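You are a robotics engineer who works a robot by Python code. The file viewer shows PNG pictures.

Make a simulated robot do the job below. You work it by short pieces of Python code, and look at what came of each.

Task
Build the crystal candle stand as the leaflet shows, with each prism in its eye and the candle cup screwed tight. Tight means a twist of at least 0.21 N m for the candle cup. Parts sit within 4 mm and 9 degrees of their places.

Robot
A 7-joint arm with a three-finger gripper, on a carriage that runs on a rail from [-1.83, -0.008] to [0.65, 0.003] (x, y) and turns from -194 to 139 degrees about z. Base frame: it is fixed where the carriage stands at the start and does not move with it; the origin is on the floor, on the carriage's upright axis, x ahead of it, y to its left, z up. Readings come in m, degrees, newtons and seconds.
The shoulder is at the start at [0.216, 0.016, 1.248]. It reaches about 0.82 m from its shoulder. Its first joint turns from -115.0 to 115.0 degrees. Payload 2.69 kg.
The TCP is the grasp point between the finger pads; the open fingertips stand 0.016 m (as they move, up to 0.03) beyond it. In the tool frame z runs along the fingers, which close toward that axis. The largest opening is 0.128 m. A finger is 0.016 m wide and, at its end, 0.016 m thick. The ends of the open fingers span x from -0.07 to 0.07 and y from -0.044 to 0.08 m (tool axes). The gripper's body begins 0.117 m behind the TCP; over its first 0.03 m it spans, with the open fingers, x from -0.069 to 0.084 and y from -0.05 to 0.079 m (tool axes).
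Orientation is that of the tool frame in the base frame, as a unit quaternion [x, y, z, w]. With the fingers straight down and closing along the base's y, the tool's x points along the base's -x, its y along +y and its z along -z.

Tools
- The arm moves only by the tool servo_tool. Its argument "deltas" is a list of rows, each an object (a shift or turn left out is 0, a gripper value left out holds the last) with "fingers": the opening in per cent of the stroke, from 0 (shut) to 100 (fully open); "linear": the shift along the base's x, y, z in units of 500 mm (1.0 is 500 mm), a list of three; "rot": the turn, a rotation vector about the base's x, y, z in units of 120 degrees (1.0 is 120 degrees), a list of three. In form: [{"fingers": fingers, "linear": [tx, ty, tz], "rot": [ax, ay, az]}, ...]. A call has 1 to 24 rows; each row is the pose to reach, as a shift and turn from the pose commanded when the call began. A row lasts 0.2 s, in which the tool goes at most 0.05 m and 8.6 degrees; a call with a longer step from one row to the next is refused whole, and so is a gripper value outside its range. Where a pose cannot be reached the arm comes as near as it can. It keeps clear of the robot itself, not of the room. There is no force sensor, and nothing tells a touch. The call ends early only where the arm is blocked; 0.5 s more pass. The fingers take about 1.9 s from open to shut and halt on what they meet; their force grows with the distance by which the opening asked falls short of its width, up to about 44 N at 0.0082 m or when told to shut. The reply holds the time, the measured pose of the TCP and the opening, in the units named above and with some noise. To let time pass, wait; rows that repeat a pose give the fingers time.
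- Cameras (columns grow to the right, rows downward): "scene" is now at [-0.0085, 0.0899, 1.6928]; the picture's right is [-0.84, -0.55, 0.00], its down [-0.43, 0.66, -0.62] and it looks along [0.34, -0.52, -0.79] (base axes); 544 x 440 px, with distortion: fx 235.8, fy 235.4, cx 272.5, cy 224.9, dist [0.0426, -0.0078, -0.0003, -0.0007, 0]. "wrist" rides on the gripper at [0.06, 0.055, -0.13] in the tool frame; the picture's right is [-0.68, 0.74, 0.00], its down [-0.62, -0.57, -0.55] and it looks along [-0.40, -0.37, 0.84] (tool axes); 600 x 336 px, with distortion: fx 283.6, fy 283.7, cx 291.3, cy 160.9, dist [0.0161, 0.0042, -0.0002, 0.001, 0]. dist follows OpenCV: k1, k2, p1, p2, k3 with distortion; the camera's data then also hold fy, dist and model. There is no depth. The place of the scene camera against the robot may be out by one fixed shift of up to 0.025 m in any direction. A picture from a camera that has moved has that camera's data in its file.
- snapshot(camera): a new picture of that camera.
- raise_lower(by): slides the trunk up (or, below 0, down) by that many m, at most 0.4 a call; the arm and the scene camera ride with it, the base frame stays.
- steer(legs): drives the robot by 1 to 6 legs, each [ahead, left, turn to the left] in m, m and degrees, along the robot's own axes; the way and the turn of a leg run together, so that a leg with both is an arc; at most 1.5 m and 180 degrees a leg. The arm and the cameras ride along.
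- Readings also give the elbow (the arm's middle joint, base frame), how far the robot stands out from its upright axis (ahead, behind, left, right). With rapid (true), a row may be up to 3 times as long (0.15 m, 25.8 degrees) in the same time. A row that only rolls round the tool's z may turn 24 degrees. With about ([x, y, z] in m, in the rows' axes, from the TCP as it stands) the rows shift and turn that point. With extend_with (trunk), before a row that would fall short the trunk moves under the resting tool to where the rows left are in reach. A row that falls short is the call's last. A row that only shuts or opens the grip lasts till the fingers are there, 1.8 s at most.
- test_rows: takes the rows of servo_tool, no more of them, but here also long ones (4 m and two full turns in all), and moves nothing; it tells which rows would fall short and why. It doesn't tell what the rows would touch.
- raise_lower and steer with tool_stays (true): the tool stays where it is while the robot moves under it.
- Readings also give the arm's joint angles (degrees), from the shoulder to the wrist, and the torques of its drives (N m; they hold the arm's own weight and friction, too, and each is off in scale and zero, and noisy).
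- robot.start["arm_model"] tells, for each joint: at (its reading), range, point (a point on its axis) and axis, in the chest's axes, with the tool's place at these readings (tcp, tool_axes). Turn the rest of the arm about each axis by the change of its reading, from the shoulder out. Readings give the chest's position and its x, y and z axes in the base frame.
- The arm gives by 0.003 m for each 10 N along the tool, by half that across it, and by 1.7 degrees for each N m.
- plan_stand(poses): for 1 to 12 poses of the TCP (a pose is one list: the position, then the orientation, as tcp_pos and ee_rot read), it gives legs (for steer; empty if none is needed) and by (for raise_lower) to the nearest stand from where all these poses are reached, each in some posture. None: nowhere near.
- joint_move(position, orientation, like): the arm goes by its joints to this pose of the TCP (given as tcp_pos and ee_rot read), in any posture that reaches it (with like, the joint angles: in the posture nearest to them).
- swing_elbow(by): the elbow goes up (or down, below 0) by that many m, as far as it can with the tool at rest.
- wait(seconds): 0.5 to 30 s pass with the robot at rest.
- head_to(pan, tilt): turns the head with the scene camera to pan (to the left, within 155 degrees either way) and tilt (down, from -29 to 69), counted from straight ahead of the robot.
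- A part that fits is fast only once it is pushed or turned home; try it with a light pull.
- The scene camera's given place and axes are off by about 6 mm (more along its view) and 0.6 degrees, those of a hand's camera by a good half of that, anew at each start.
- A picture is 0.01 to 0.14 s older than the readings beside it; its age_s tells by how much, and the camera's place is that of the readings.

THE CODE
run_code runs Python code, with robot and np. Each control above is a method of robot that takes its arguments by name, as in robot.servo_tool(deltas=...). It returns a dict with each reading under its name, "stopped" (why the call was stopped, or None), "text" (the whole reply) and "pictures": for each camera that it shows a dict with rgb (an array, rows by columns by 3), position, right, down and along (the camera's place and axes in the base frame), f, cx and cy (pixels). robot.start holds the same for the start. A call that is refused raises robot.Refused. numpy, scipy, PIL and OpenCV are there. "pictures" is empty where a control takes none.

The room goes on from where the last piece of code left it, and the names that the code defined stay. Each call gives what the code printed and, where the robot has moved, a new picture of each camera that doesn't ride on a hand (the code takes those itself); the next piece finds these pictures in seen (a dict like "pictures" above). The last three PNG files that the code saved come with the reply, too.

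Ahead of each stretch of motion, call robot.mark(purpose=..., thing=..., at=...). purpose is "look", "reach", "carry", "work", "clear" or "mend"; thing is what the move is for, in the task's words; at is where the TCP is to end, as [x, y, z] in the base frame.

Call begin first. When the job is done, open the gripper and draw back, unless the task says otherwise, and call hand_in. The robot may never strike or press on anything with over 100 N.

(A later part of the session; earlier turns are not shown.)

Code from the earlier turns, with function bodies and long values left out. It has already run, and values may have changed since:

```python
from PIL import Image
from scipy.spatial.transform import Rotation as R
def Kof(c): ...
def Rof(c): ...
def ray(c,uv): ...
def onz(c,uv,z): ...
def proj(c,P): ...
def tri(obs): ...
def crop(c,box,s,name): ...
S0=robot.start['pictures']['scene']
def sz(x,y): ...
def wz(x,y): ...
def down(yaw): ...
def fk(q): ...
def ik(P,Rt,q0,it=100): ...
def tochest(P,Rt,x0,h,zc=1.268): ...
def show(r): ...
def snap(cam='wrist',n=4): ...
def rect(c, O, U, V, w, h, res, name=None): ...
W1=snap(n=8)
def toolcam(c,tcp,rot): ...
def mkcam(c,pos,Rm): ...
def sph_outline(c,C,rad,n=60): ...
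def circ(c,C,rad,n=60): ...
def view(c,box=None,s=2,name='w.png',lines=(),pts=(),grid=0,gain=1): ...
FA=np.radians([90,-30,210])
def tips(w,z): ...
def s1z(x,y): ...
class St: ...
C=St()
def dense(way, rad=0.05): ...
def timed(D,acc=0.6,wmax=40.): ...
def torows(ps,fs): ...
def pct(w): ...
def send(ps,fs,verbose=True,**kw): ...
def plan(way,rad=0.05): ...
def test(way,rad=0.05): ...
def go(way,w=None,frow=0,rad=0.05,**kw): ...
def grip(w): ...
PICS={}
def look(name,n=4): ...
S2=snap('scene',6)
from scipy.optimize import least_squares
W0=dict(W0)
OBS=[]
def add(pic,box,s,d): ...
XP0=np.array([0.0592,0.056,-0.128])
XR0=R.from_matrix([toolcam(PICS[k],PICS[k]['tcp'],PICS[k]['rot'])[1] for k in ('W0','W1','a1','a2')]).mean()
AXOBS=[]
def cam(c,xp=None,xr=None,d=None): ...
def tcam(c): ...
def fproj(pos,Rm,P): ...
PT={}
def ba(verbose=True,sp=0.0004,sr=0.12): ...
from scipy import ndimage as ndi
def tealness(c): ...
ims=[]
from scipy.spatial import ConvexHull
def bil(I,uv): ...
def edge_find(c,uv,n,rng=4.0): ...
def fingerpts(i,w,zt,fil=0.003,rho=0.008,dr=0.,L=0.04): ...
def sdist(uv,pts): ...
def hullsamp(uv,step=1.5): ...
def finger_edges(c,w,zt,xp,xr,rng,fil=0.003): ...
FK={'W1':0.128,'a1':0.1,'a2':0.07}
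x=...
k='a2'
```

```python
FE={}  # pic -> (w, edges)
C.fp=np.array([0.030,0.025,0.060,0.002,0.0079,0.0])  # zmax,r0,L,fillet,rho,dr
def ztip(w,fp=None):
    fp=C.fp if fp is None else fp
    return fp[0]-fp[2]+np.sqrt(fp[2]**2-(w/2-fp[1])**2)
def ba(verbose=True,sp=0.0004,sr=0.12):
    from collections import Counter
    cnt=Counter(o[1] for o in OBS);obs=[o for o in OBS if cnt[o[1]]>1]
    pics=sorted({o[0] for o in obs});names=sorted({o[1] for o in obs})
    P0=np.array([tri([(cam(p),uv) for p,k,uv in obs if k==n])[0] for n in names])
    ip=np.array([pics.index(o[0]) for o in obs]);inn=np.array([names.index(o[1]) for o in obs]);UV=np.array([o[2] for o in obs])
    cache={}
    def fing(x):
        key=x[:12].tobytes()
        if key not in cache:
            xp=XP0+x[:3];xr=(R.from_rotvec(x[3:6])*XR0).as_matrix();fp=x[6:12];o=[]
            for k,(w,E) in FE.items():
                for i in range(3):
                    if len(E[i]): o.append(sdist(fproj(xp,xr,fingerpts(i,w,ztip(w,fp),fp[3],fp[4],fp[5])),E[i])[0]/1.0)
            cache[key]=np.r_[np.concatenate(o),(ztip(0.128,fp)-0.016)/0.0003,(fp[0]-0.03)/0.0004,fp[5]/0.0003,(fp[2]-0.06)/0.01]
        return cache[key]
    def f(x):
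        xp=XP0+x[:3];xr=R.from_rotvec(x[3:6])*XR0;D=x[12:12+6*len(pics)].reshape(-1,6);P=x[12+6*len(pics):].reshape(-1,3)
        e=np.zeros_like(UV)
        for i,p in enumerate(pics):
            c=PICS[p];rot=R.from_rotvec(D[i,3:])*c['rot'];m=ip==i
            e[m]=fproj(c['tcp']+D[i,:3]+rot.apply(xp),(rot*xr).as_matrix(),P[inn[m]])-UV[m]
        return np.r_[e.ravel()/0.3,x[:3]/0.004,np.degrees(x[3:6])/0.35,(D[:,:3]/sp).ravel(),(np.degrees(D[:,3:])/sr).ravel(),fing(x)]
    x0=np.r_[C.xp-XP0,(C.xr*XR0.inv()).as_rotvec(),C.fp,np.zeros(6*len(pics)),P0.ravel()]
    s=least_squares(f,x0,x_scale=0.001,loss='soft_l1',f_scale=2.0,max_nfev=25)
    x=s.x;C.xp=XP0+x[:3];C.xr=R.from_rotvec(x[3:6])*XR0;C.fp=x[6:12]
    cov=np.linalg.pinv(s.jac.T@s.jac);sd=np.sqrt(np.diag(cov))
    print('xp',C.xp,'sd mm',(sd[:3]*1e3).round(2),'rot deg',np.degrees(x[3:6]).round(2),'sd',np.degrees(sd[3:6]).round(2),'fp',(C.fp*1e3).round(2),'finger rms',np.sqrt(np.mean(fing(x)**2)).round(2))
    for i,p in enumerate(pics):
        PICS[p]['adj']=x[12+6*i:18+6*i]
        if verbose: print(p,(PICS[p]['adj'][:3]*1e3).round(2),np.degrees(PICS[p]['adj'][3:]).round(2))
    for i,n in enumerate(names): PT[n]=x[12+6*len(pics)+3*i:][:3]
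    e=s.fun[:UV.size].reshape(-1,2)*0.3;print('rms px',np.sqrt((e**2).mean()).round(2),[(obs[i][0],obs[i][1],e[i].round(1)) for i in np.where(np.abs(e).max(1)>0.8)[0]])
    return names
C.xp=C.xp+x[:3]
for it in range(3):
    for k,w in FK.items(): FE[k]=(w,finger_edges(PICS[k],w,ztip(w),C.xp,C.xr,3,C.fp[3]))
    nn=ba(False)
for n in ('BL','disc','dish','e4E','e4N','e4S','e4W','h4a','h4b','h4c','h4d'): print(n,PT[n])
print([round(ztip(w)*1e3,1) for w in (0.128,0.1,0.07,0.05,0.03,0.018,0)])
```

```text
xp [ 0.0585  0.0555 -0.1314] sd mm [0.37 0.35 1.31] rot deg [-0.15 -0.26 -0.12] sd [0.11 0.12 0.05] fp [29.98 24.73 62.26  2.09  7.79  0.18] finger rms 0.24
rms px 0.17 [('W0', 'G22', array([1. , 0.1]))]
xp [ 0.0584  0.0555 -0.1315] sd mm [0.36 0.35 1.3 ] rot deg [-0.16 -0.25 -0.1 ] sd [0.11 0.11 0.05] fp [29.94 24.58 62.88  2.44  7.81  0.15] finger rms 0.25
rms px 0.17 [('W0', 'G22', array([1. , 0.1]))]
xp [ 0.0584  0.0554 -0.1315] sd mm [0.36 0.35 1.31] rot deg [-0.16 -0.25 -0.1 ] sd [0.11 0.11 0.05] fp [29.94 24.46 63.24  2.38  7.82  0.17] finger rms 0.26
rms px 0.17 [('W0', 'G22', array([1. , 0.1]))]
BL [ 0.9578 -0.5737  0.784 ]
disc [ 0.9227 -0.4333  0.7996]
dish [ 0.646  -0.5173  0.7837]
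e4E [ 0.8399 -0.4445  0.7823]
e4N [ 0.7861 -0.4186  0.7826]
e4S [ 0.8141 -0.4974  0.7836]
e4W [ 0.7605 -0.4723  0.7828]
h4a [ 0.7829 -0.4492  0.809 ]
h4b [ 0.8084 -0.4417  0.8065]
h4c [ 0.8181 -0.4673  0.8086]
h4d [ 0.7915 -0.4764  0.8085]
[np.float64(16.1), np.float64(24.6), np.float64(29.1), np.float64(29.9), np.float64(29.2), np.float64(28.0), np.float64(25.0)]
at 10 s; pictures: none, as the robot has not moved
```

```python
ZT=0.780
def cproj(c,P): return fproj(c['position'],Rof(c),np.asarray(P,float))
def fitcirc(cs,P,rad,fixz=True,rngs=(4,3,2.5,2.5),mincon=18,arc=None,fixr=False,verbose=True):
    x=np.r_[P,rad].astype(float);t=np.linspace(0,2*np.pi,72,endpoint=False)
    if arc is not None: t=np.radians(np.linspace(arc[0],arc[1],50))
    U=np.c_[np.cos(t),np.sin(t),0*t];free=[0,1]+([] if fixz else [2])+([] if fixr else [3])
    for rng in rngs:
        E=[]
        for c in cs:
            uv=cproj(c,x[:3]+x[3]*U);tg=cproj(c,x[:3]+x[3]*(U+1e-3*np.c_[-U[:,1],U[:,0],0*t]))-uv
            n=np.c_[tg[:,1],-tg[:,0]];n/=np.linalg.norm(n,axis=1,keepdims=True);n*=np.sign(((uv-cproj(c,x[:3]))*n).sum(1))[:,None]
            e,con,ci,co=edge_find(c,uv,n,rng);tl=lambda x:(x[:,1]+x[:,2])/2-x[:,0]
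            H,W=c['rgb'].shape[:2]
            ok=(con>mincon)&(tl(co)<28)&(tl(ci)<28)&(uv[:,0]>3)&(uv[:,0]<W-4)&(uv[:,1]>3)&(uv[:,1]<H-4)
            E.append((c,e[ok],n[ok],U[ok]))
        def f(y):
            z=x.copy();z[free]=y
            return np.concatenate([((cproj(c,z[:3]+z[3]*u)-e)*n).sum(1) for c,e,n,u in E])
        s=least_squares(f,x[free],x_scale=0.001,loss='soft_l1',f_scale=0.25);x[free]=s.x
    if verbose: print('circle',x[:3],'dia mm',round(x[3]*2000,1),'rms',np.sqrt(np.mean(s.fun**2)).round(2),'n',len(s.fun))
    return x
A1,A2=cam('a1'),cam('a2')
h=fitcirc([A1,A2],PT['disc'],0.0063,fixz=False)
o=fitcirc([A1,A2],PT['disc']-[0,0,0.009],0.024,fixz=False)
o2=fitcirc([A2],PT['disc']-[0,0,0.009],0.024)
view(A2,(240,50,350,150),9,'w1.png',lines=[circ(A2,h[:3],h[3]),circ(A2,o[:3],o[3]),circ(A2,[h[0],h[1],ZT],h[3])],gain=1.5);
```

```text
circle [ 0.9229 -0.4336  0.7997] dia mm 14.9 rms 0.11 n 127
circle [ 0.923  -0.4339  0.7873] dia mm 56.1 rms 0.1 n 128
circle [ 0.9225 -0.4326  0.7906] dia mm 55.4 rms 0.1 n 72
at 10 s; pictures: w1.png
```

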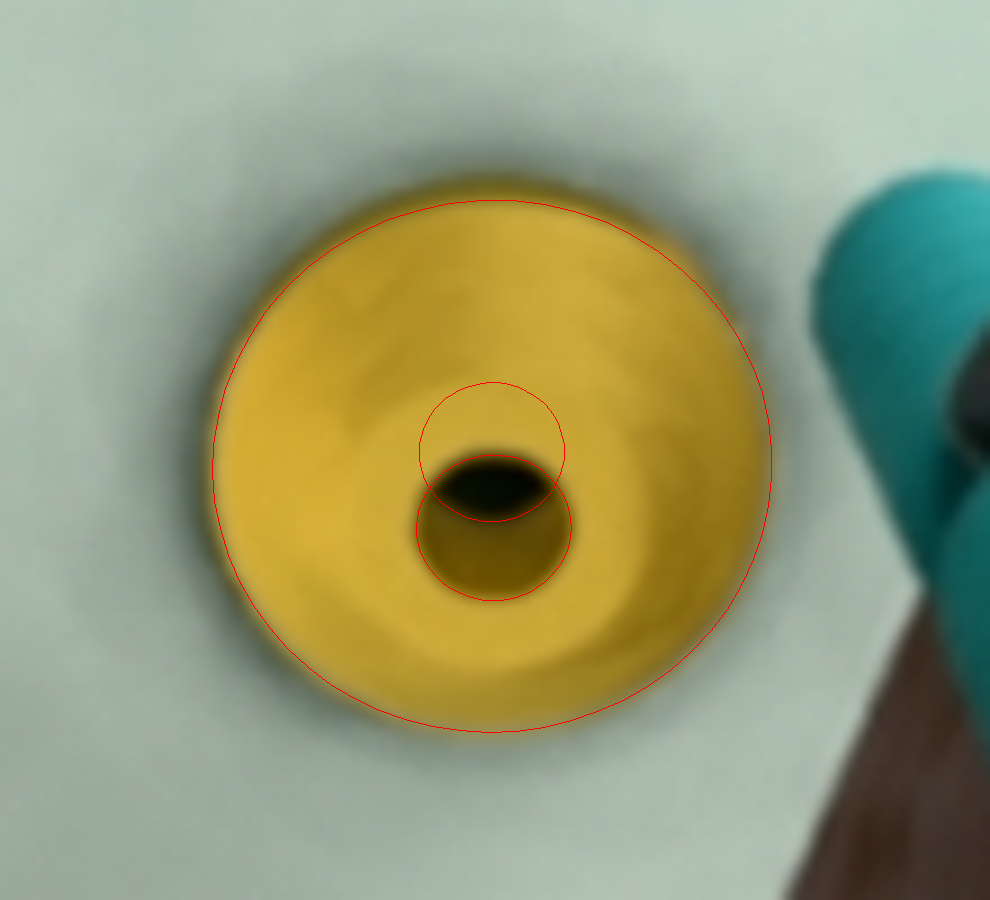

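```python
def sync(g=1.0):
    r=C.last;C.p=C.p+g*(np.array(r['tcp_pos'])-C.p);C.r=R.from_rotvec(g*(R.from_quat(r['ee_rot'])*C.r.inv()).as_rotvec())*C.r
sync(0.9)
robot.mark(purpose='reach',thing='brass disc',at=[0.9228,-0.4336,0.812])
go([((0.9228,-0.4336,0.85),down(-30),0.15),((0.9228,-0.4336,0.8122),down(-30),0.07)],rad=0.02)
c=look('a3');A3=cam(c)
h=fitcirc([A3],(0.9229,-0.4336,0.7997),0.0074)
h=fitcirc([A1,A2,A3],(0.9229,-0.4336,0.7997),0.0074,fixz=False)
view(A3,(150,40,450,280),4,'w1.png',gain=1.3);
```

```text
t 11.2 rows 6 tcp [0.922, -0.4336, 0.8117] err mm [-0.8  0.  -0.5] deg [ 0.16 -0.28  0.23] grip 0.0702 q [-20.3, -4.5, 93.9, 35.5, -15.4, 59.1, -21.9] tq [0.51, 0.0, -18.8, -4.56, 0.1, -0.04, 0.05] chest z 1.2684 stopped None
numpy/_core/fromnumeric.py:3860: RuntimeWarning: Mean of empty slice.
  return _methods._mean(a, axis=axis, dtype=dtype,
numpy/_core/_methods.py:144: RuntimeWarning: invalid value encountered in scalar divide
  ret = ret.dtype.type(ret / rcount)
circle [ 0.9229 -0.4336  0.7997] dia mm 14.8 rms nan n 0
circle [ 0.9229 -0.4336  0.7997] dia mm 14.9 rms 0.11 n 127
at 11 s; pictures: scene, w1.png
```

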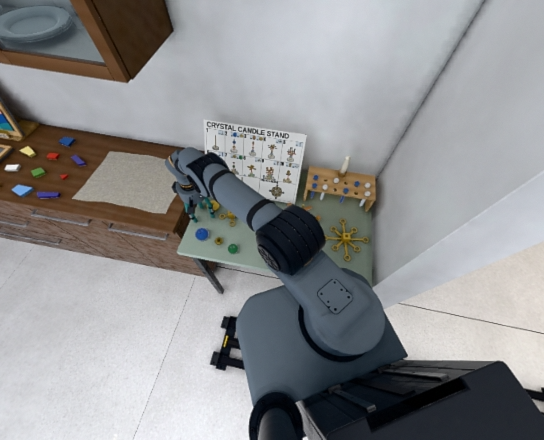

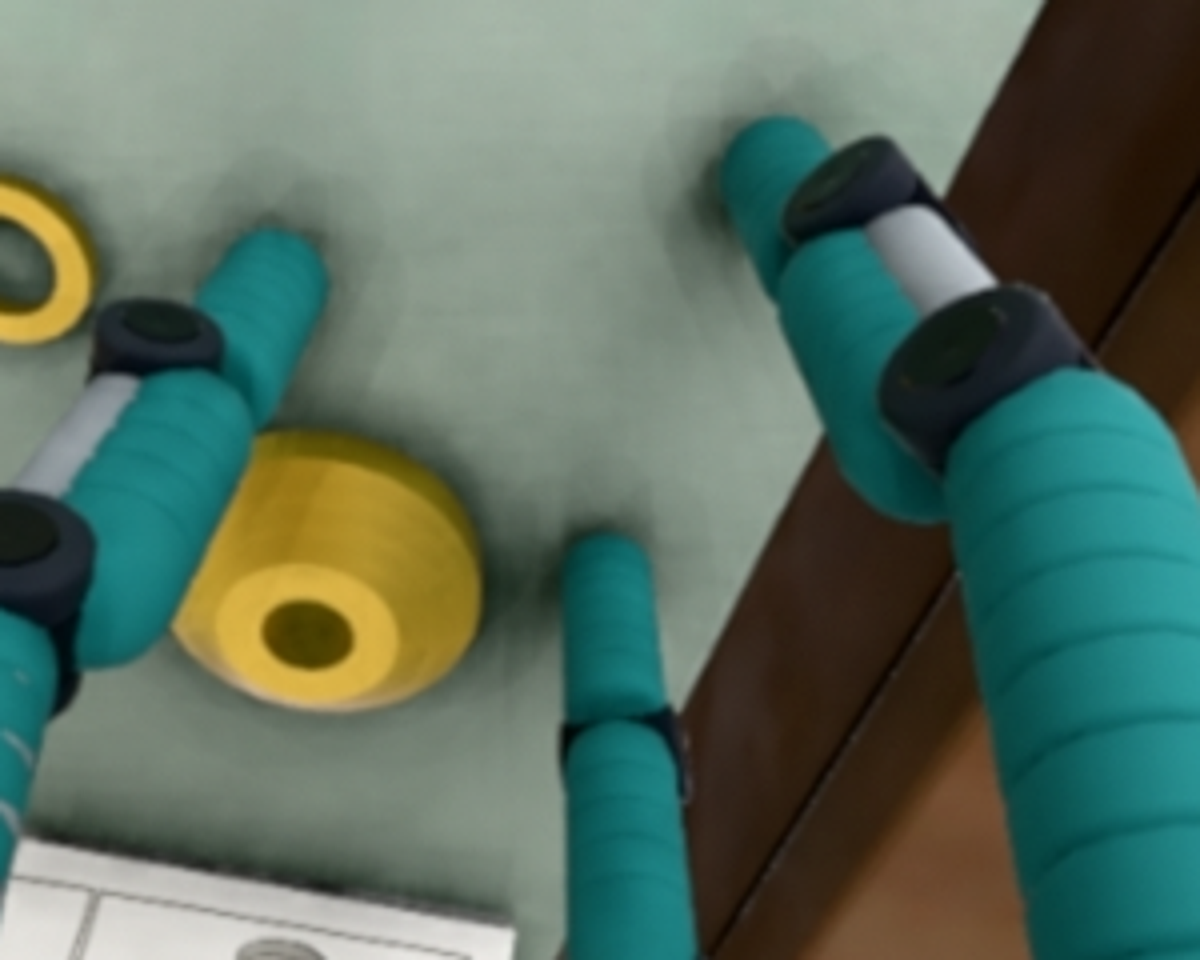

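```python
print('disc now',onz(A3,(150+308/4-.5,40+633/4-.5),0.7997))
view(A3,None,2,'w1.png',pts=[cproj(A3,PT[k]) for k in ('e4E','e4N','BL','G13','G03','h4b','disc')],gain=1.2)
S3=snap('scene',6)
Image.fromarray(np.hstack([np.array(view(S,(170,170,260,260),7,None)) for S in (S2,S3)])).save('w2.png')
p0=C.p.copy();r0=C.r
C.p,C.r=C.hist[-2][0]+[0.0011,0.0009,-0.001],C.hist[-2][1]
for p,r in plan([((0.9228,-0.4336,0.85),down(-30),0.15),((0.9228,-0.4336,0.8122),down(-30),0.07)],rad=0.02): print(p)
C.p,C.r=p0,r0
print(C.last['text'])
```

```text
disc now [ 0.8965 -0.4866  0.7997]
[ 0.9148 -0.4216  0.8904]
[ 0.9193 -0.4284  0.8674]
[ 0.9222 -0.4326  0.847 ]
[ 0.9228 -0.4336  0.8325]
[ 0.9228 -0.4336  0.8203]
[ 0.9228 -0.4336  0.8122]
t: 11.2
tcp_pos: [0.922, -0.4336, 0.8117]
ee_rot: [0.257, 0.967, 0.002, 0.002]
grip_width: 0.0702
joint angles: [-20.3, -4.5, 93.9, 35.5, -15.4, 59.1, -21.9]
joint torques: [0.51, 0.0, -18.8, -4.56, 0.1, -0.04, 0.05]
elbow: [0.7576, -0.3168, 1.2158]
joints allow a turn about the tool's z of: [200.0, -150.0]
trunk travel left (down, up): [-0.885, 0.105]
robot x, y, heading: [0.3753, -0.0001, -60.5]
stands out: [0.717, 1.291, 0.482, 2.165]
chest position: [0.377, 0.0011, 1.2684]
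chest axes: [[0.4944, -0.8692, -0.0001], [0.8692, 0.4944, 0.0], [0.0, 0.0, 1.0]]
head pan, tilt: [-17.9, 60.1]
at 11 s; pictures: w1.png, w2.png
```

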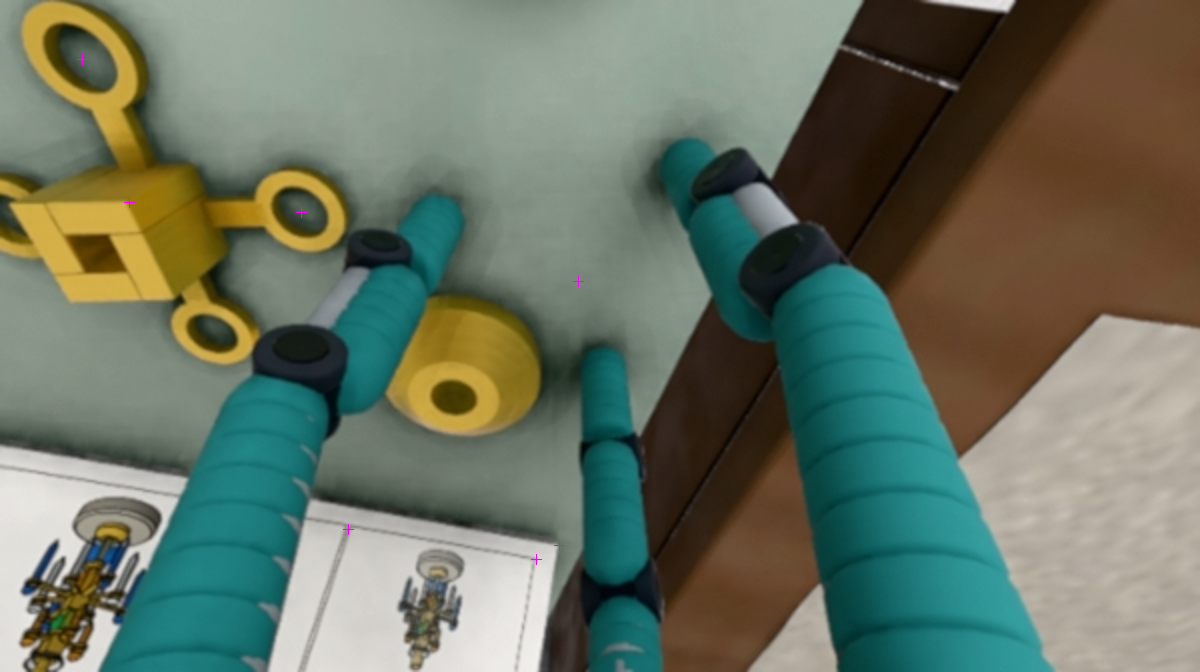

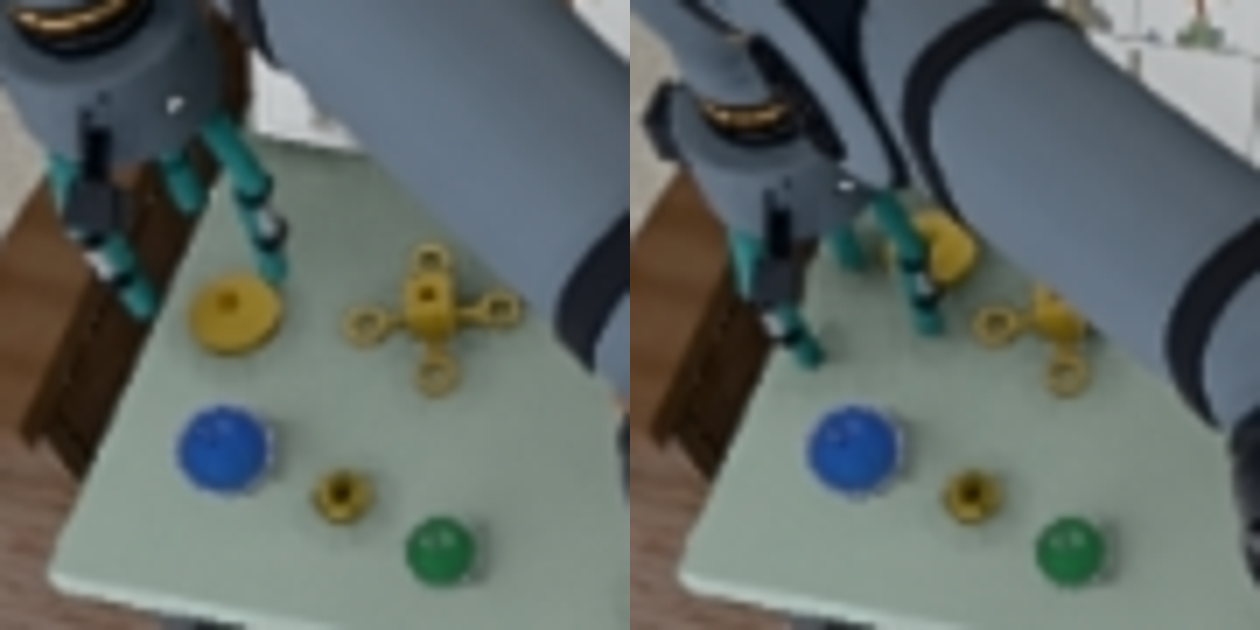

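```python
h=fitcirc([A3],(0.8965,-0.4866,0.7997),0.0074)
robot.mark(purpose='mend',thing='brass disc',at=[h[0],h[1],0.812])
D=np.array([h[0],h[1],0])
go([((C.p[0],C.p[1],0.858),down(-30),0.08),(D+[0,0,0.858],down(-20),0.08)],w=0.088,frow=2,rad=0.02)
c=look('a4');A4=cam(c)
h=fitcirc([A4],(h[0],h[1],0.7997),0.0074)
h2=fitcirc([A3,A4],(h[0],h[1],0.7997),0.0074,fixz=False)
view(A4,None,2,'w1.png',gain=1.2,lines=[circ(A4,[h[0],h[1],0.7873],0.028)]);
```

```text
circle [ 0.8966 -0.4873  0.7997] dia mm 15.0 rms 0.05 n 72
t 13.1 rows 7 tcp [0.8953, -0.4871, 0.8575] err mm [-1.3  0.2 -0.5] deg [ 0.21 -0.15  0.08] grip 0.0882 q [-15.4, -4.1, 88.4, 36.0, -17.3, 65.1, -38.8] tq [0.1, -0.13, -19.04, -4.63, 0.08, 0.02, 0.03] chest z 1.2684 stopped None
circle [ 0.8966 -0.4878  0.7997] dia mm 15.0 rms 0.1 n 72
circle [ 0.8967 -0.4882  0.7987] dia mm 15.1 rms 0.1 n 144
at 13 s; pictures: scene, w1.png
```

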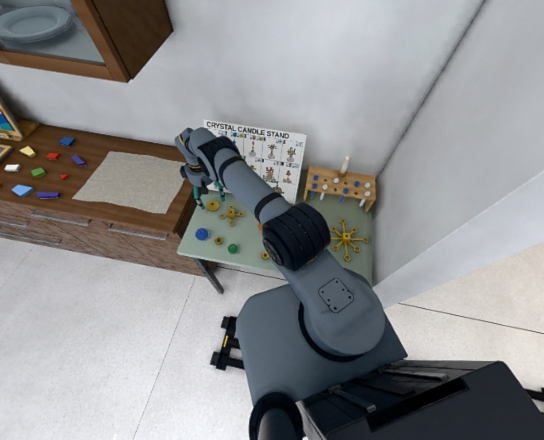

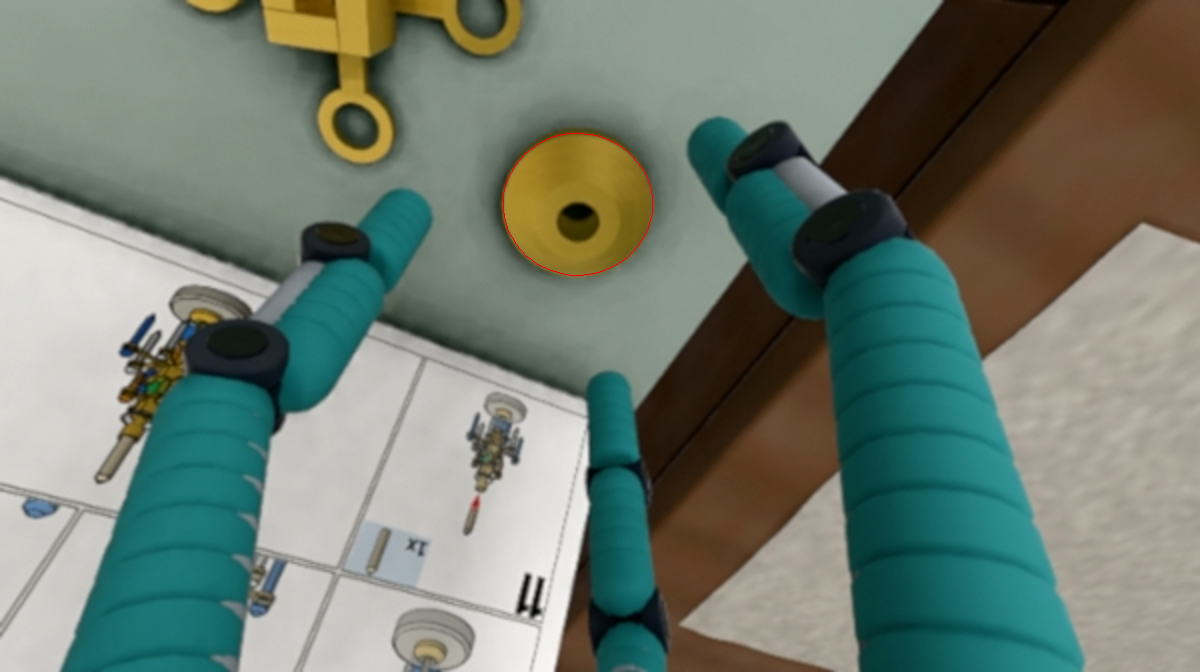

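```python
sync(0.8)
_=test([((0.8966,-0.4878,0.8122),down(-20),0.03)])
go([((0.8966,-0.4878,0.8122),down(-20),0.03)])
c=look('a5');A5=cam(c)
h=fitcirc([A5],(0.8966,-0.4878,0.7997),0.0074)
view(A5,None,2,'w1.png',gain=1.2,lines=[circ(A5,[h[0],h[1],0.7873],0.028)]);
```

```text
8 would fall short: row 7, 8 (row 7: the arm can't take that pose from this posture; short by 0.007 m and 0.0 degrees; the last pose is in reach with the trunk moved by -0.1 m; with extend_with the robot looks for a place from which the rows are in reach)
t 14.7 rows 8 tcp [0.8967, -0.486, 0.8253] err mm [ 0.1  1.8 13.1] deg [-0.27 -0.19 -0.04] grip 0.0882 q [-19.0, 0.4, 101.3, 15.8, -20.5, 73.7, -42.3] tq [-0.42, 0.2, -18.69, -5.05, 0.01, 0.04, 0.01] chest z 1.2699 stopped None
t: 14.7
tcp_pos: [0.8967, -0.486, 0.8253]
ee_rot: [0.174, 0.985, -0.002, 0.002]
grip_width: 0.0882
joint angles: [-19.0, 0.4, 101.3, 15.8, -20.5, 73.7, -42.3]
joint torques: [-0.42, 0.2, -18.69, -5.05, 0.01, 0.04, 0.01]
elbow: [0.7292, -0.3347, 1.1762]
out of reach, approached as far as the arm can: row 7 (row 7: the arm can't take that pose from this posture; short by 0.006 m and 0.0 degrees)
joints allow a turn about the tool's z of: [210.0, -130.0]
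trunk travel left (down, up): [-0.885, 0.105]
robot x, y, heading: [0.3753, -0.0001, -60.5]
stands out: [0.752, 1.291, 0.482, 2.165]
chest position: [0.3755, 0.0015, 1.2699]
chest axes: [[0.4944, -0.8693, 0.0002], [0.8693, 0.4944, 0.0001], [-0.0002, 0.0001, 1.0]]
head pan, tilt: [-17.9, 60.1]
Traceback (most recent call last):
  File "code21", line 4, in <module>
    go([((0.8966,-0.4878,0.8122),down(-20),0.03)])
    ~~^^^^^^^^^^^^^^^^^^^^^^^^^^^^^^^^^^^^^^^^^^^^
  File "code9", line 67, in go
    return send(ps,fs,**kw)
  File "code9", line 56, in send
    print(r['text']); raise RuntimeError('move fell short')
                      ^^^^^^^^^^^^^^^^^^^^^^^^^^^^^^^^^^^^^
RuntimeError: move fell short
at 15 s; pictures: scene
```

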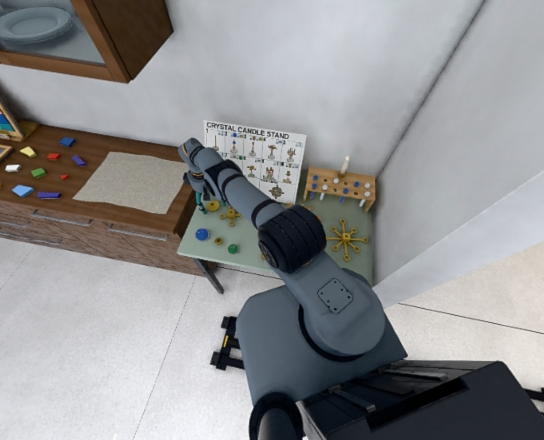

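```python
def after(r):
    C.last=r;C.p=np.array(r['tcp_pos']);C.r=R.from_quat(r['ee_rot'])
    print('t',r['t'],'tcp',r['tcp_pos'],'rot',r['ee_rot'],'grip',r['grip_width'],'q',r['joint angles'],'chest',r['chest position'],'base',r['robot x, y, heading'],r['stopped'])
r=robot.raise_lower(by=-0.013);after(r)
c=look('a5');A5=cam(c)
h=fitcirc([A5],(0.8966,-0.4878,0.7997),0.0074)
view(A5,None,2,'w1.png',gain=1.2,lines=[circ(A5,[h[0],h[1],0.7873],0.028)]);
```

```text
t 15.6 tcp [0.8965, -0.4871, 0.8102] rot [0.175, 0.985, -0.001, 0.003] grip 0.0882 q [-19.2, 0.6, 101.5, 15.5, -20.5, 73.6, -42.3] chest [0.3761, 0.0017, 1.2579] base [0.3753, -0.0, -60.5] None
circle [ 0.8972 -0.4878  0.7997] dia mm 15.1 rms 0.1 n 72
at 16 s; pictures: scene, w1.png
```

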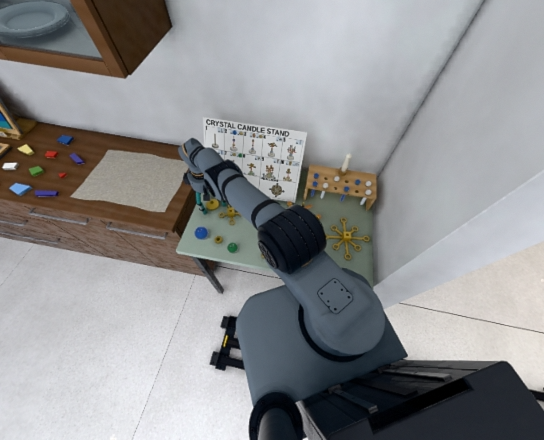

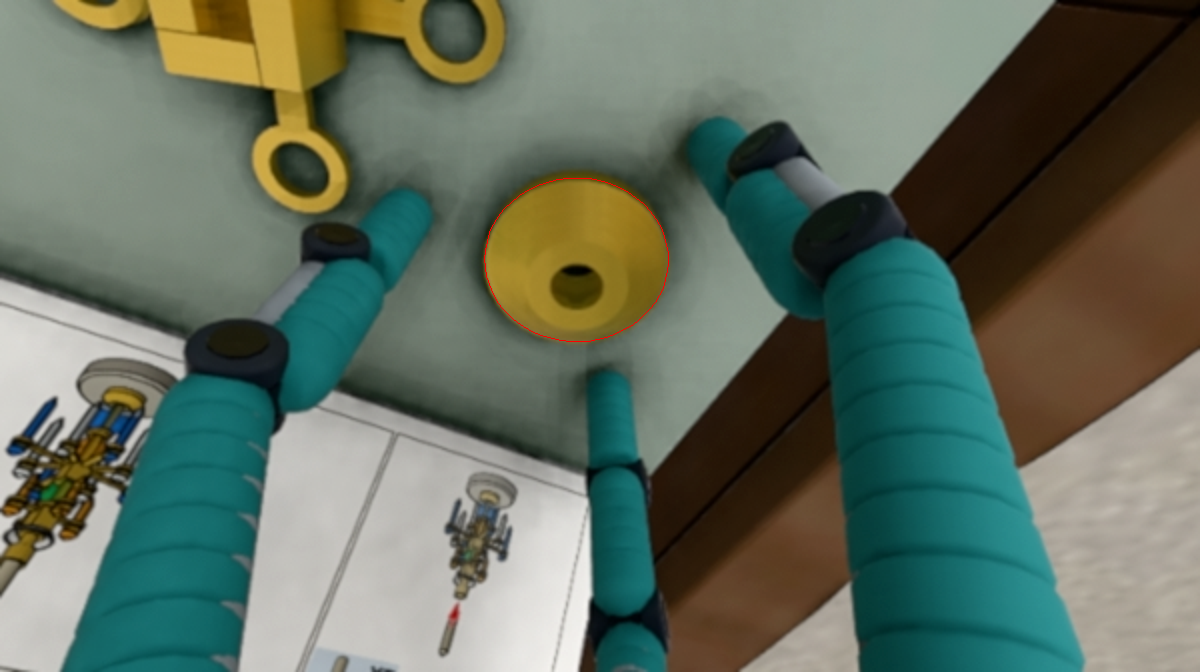

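```python
send([(C.p+[0,0,0.0015],C.r)]*4,[pct(0.0495)]*4)
c=look('a6');A6=cam(c)
h=fitcirc([A6],(0.8966,-0.4878,0.7997),0.0074)
print('in tool',c['rot'].inv().apply(h[:3]-c['tcp']))
view(A6,None,2,'w1.png',gain=1.2)
aa=np.radians(30)
U=np.array([-1.,0,0]);V=np.array([0,np.sin(aa),-np.cos(aa)])
rect(A6,np.array([0.789+0.04,-0.619,0.865]),U,V,0.08,0.09,0.0001,'l.png');
```

```text
t 16.4 rows 4 tcp [0.8973, -0.488, 0.812] err mm [ 0.8 -0.9  0.3] deg [-0.11  0.02  0.11] grip 0.0553 q [-20.2, 2.0, 99.6, 19.3, -19.7, 71.2, -41.8] tq [-0.31, -0.02, -18.09, -5.01, 0.02, 0.19, 0.01] chest z 1.2581 stopped None
circle [ 0.8975 -0.4878  0.7997] dia mm 15.1 rms 0.12 n 72
in tool [-0.0001  0.0003  0.0123]
at 16 s; pictures: scene, w1.png, l.png
```

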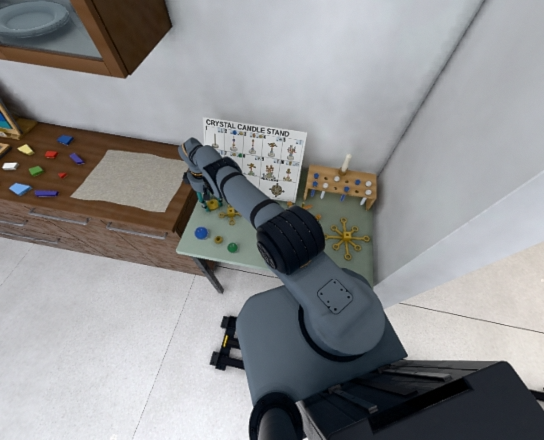

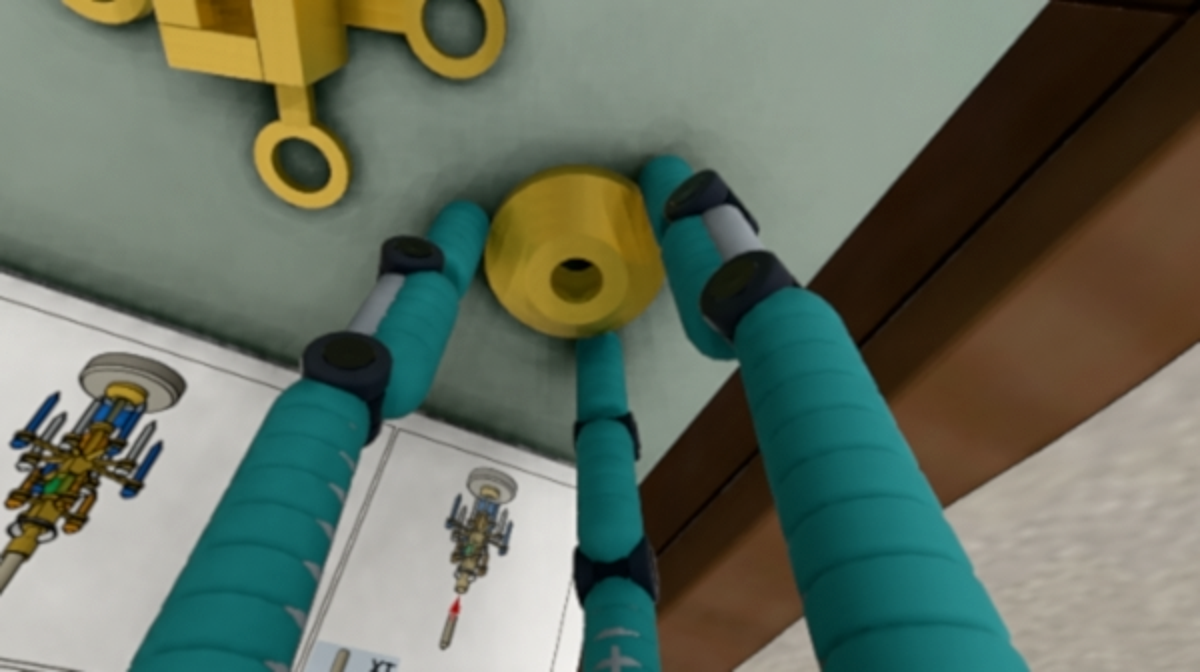

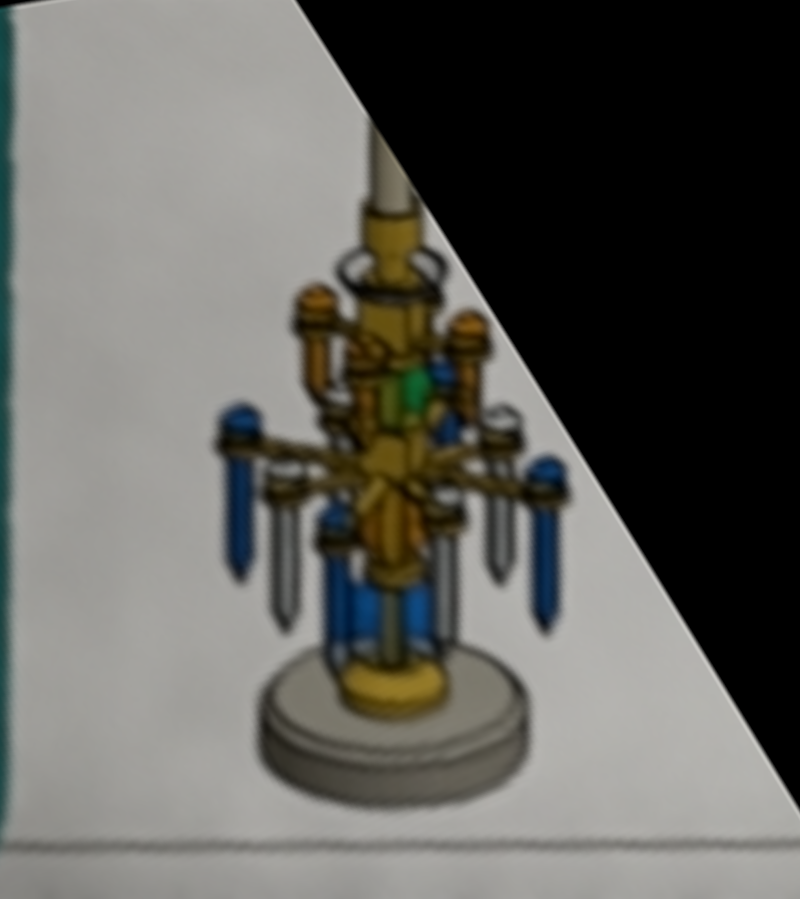

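```python
V1=cam('W1');V0=cam('W0')
m=fitcirc([V1],(0.515,-0.378,0.805),0.07,rngs=(8,6,4,3),arc=(190,350))
view(V1,(0,0,230,120),6,'w1.png',gain=1.2,lines=[circ(V1,m[:3],m[3])],grid=10);
view(V0,(0,60,200,230),6,'w2.png',gain=1.2,lines=[circ(V0,m[:3],m[3])],grid=10);
for z in (0.80,0.81): print(onz(S0,sz(622,768),z))
for z in (1.04,1.06,1.08): print(onz(S0,sz(573,520),z))
print('S0 err at eye',onz(S0,sz(378,573),0.783),PT['e4E'])
sync(0.8)
_=test([((0.88,-0.475,0.90),down(-20)),((0.62,-0.38,1.15),down(-47)),((0.52,-0.38,1.13),down(-47)),((0.52,-0.38,0.96),down(-47))])
```

```text
circle [ 0.5074 -0.3789  0.805 ] dia mm 138.4 rms 0.19 n 43
[ 0.5223 -0.3807  0.8   ]
[ 0.5164 -0.3754  0.81  ]
[ 0.5396 -0.4004  1.04  ]
[ 0.5228 -0.3854  1.06  ]
[ 0.5061 -0.3704  1.08  ]
S0 err at eye [ 0.8561 -0.4434  0.783 ] [ 0.8399 -0.4445  0.7823]
18 every row is in reach
at 16 s; pictures: scene, w1.png, w2.png
```

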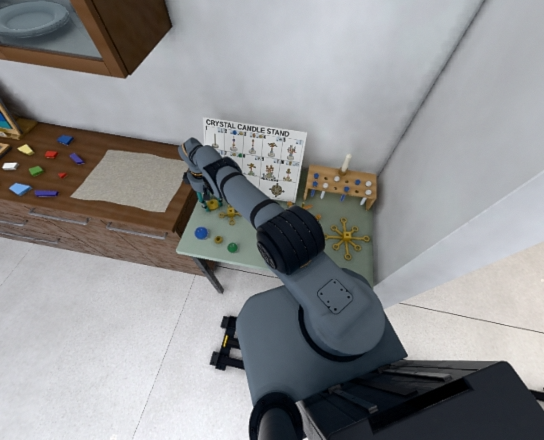

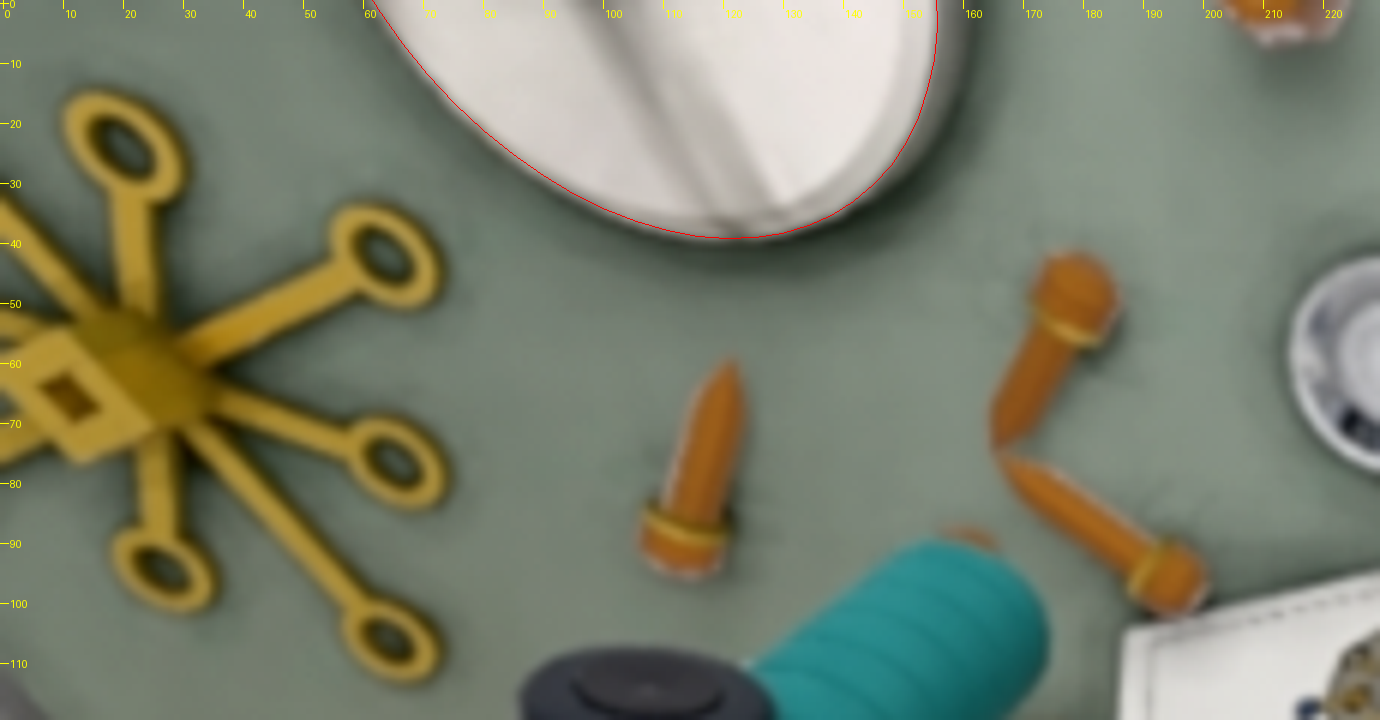

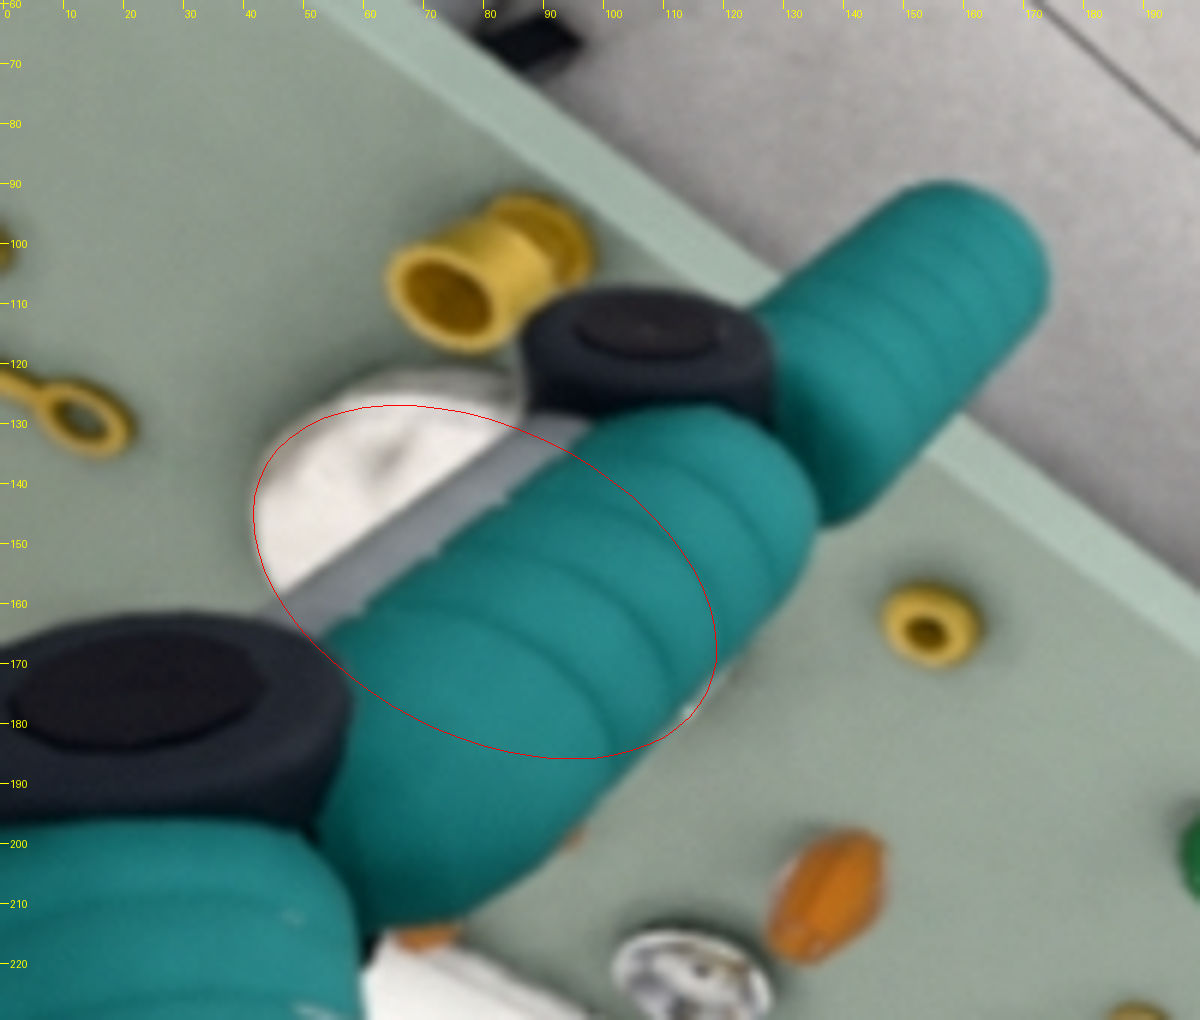

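```python
robot.mark(purpose='carry',thing='brass disc',at=[0.507,-0.379,0.975])
go([((0.892,-0.484,0.88),down(-20),0.08),((0.60,-0.385,1.15),down(-47),0.2)])
c=look('b1');B1=cam(c)
view(B1,None,2,'w1.png',gain=1.2,pts=[cproj(B1,(0.507,-0.379,1.065))]);
```

```text
t 20.1 rows 16 tcp [0.6001, -0.3839, 1.149] err mm [ 0.1  1.1 -1. ] deg [ 0.21 -0.09  0.08] grip 0.0553 q [-33.7, 51.7, 5.1, 121.0, -17.0, 63.5, -48.9] tq [0.25, -0.19, -8.86, -5.33, -0.04, 0.2, 0.02] chest z 1.2552 stopped None
at 20 s; pictures: scene, w1.png
```

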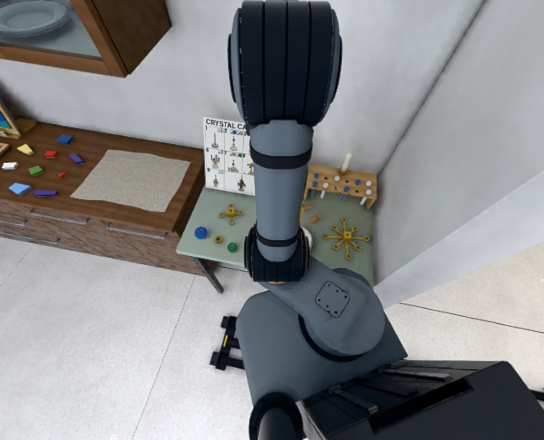

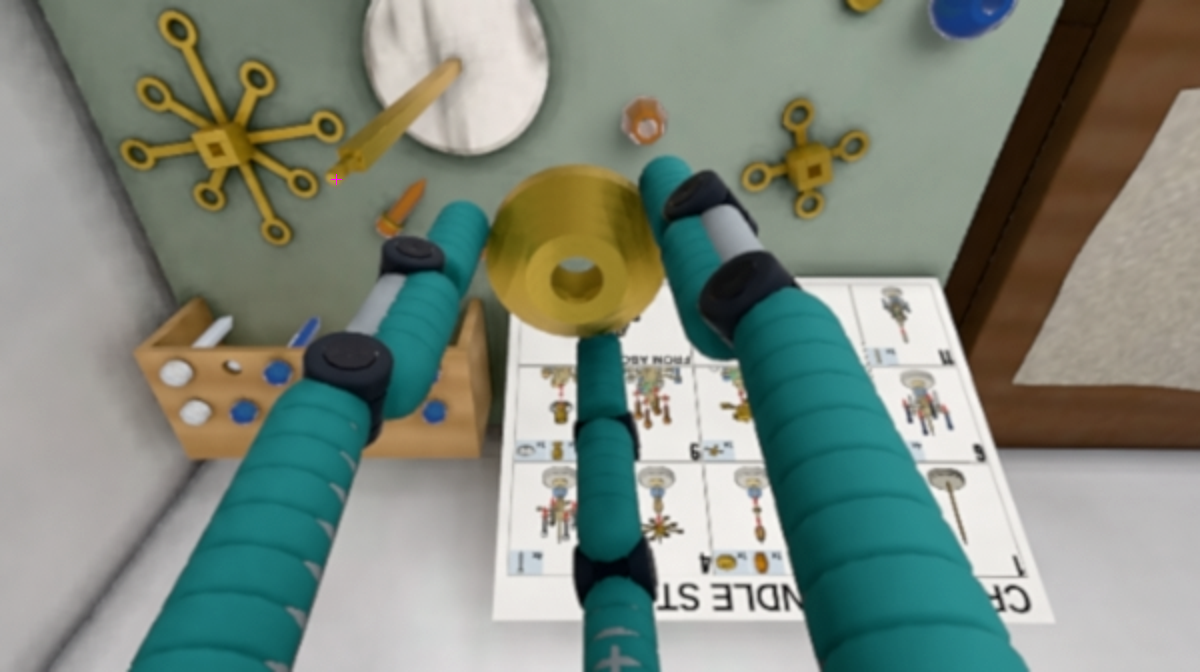

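```python
sync(0.8)
go([((0.5065,-0.379,1.138),down(-47),0.15)])
c=look('b2');B2=cam(c)
view(B1,(150,15,250,105),12,'w2.png',gain=1.3,grid=10);
view(B2,None,2,'w1.png',gain=1.2);
view(B2,(250,10,330,100),12,'w3.png',gain=1.3,grid=10);
```

```text
t 21.5 rows 5 tcp [0.5065, -0.3799, 1.1382] err mm [ 0.  -0.9  0.2] deg [0.05 0.11 0.23] grip 0.0553 q [-23.3, 58.9, 0.0, 130.2, -15.6, 58.2, -64.6] tq [-0.85, -0.26, -7.04, -5.2, -0.07, 0.22, 0.03] chest z 1.2552 stopped None
at 21 s; pictures: scene, w2.png, w1.png, w3.png
```

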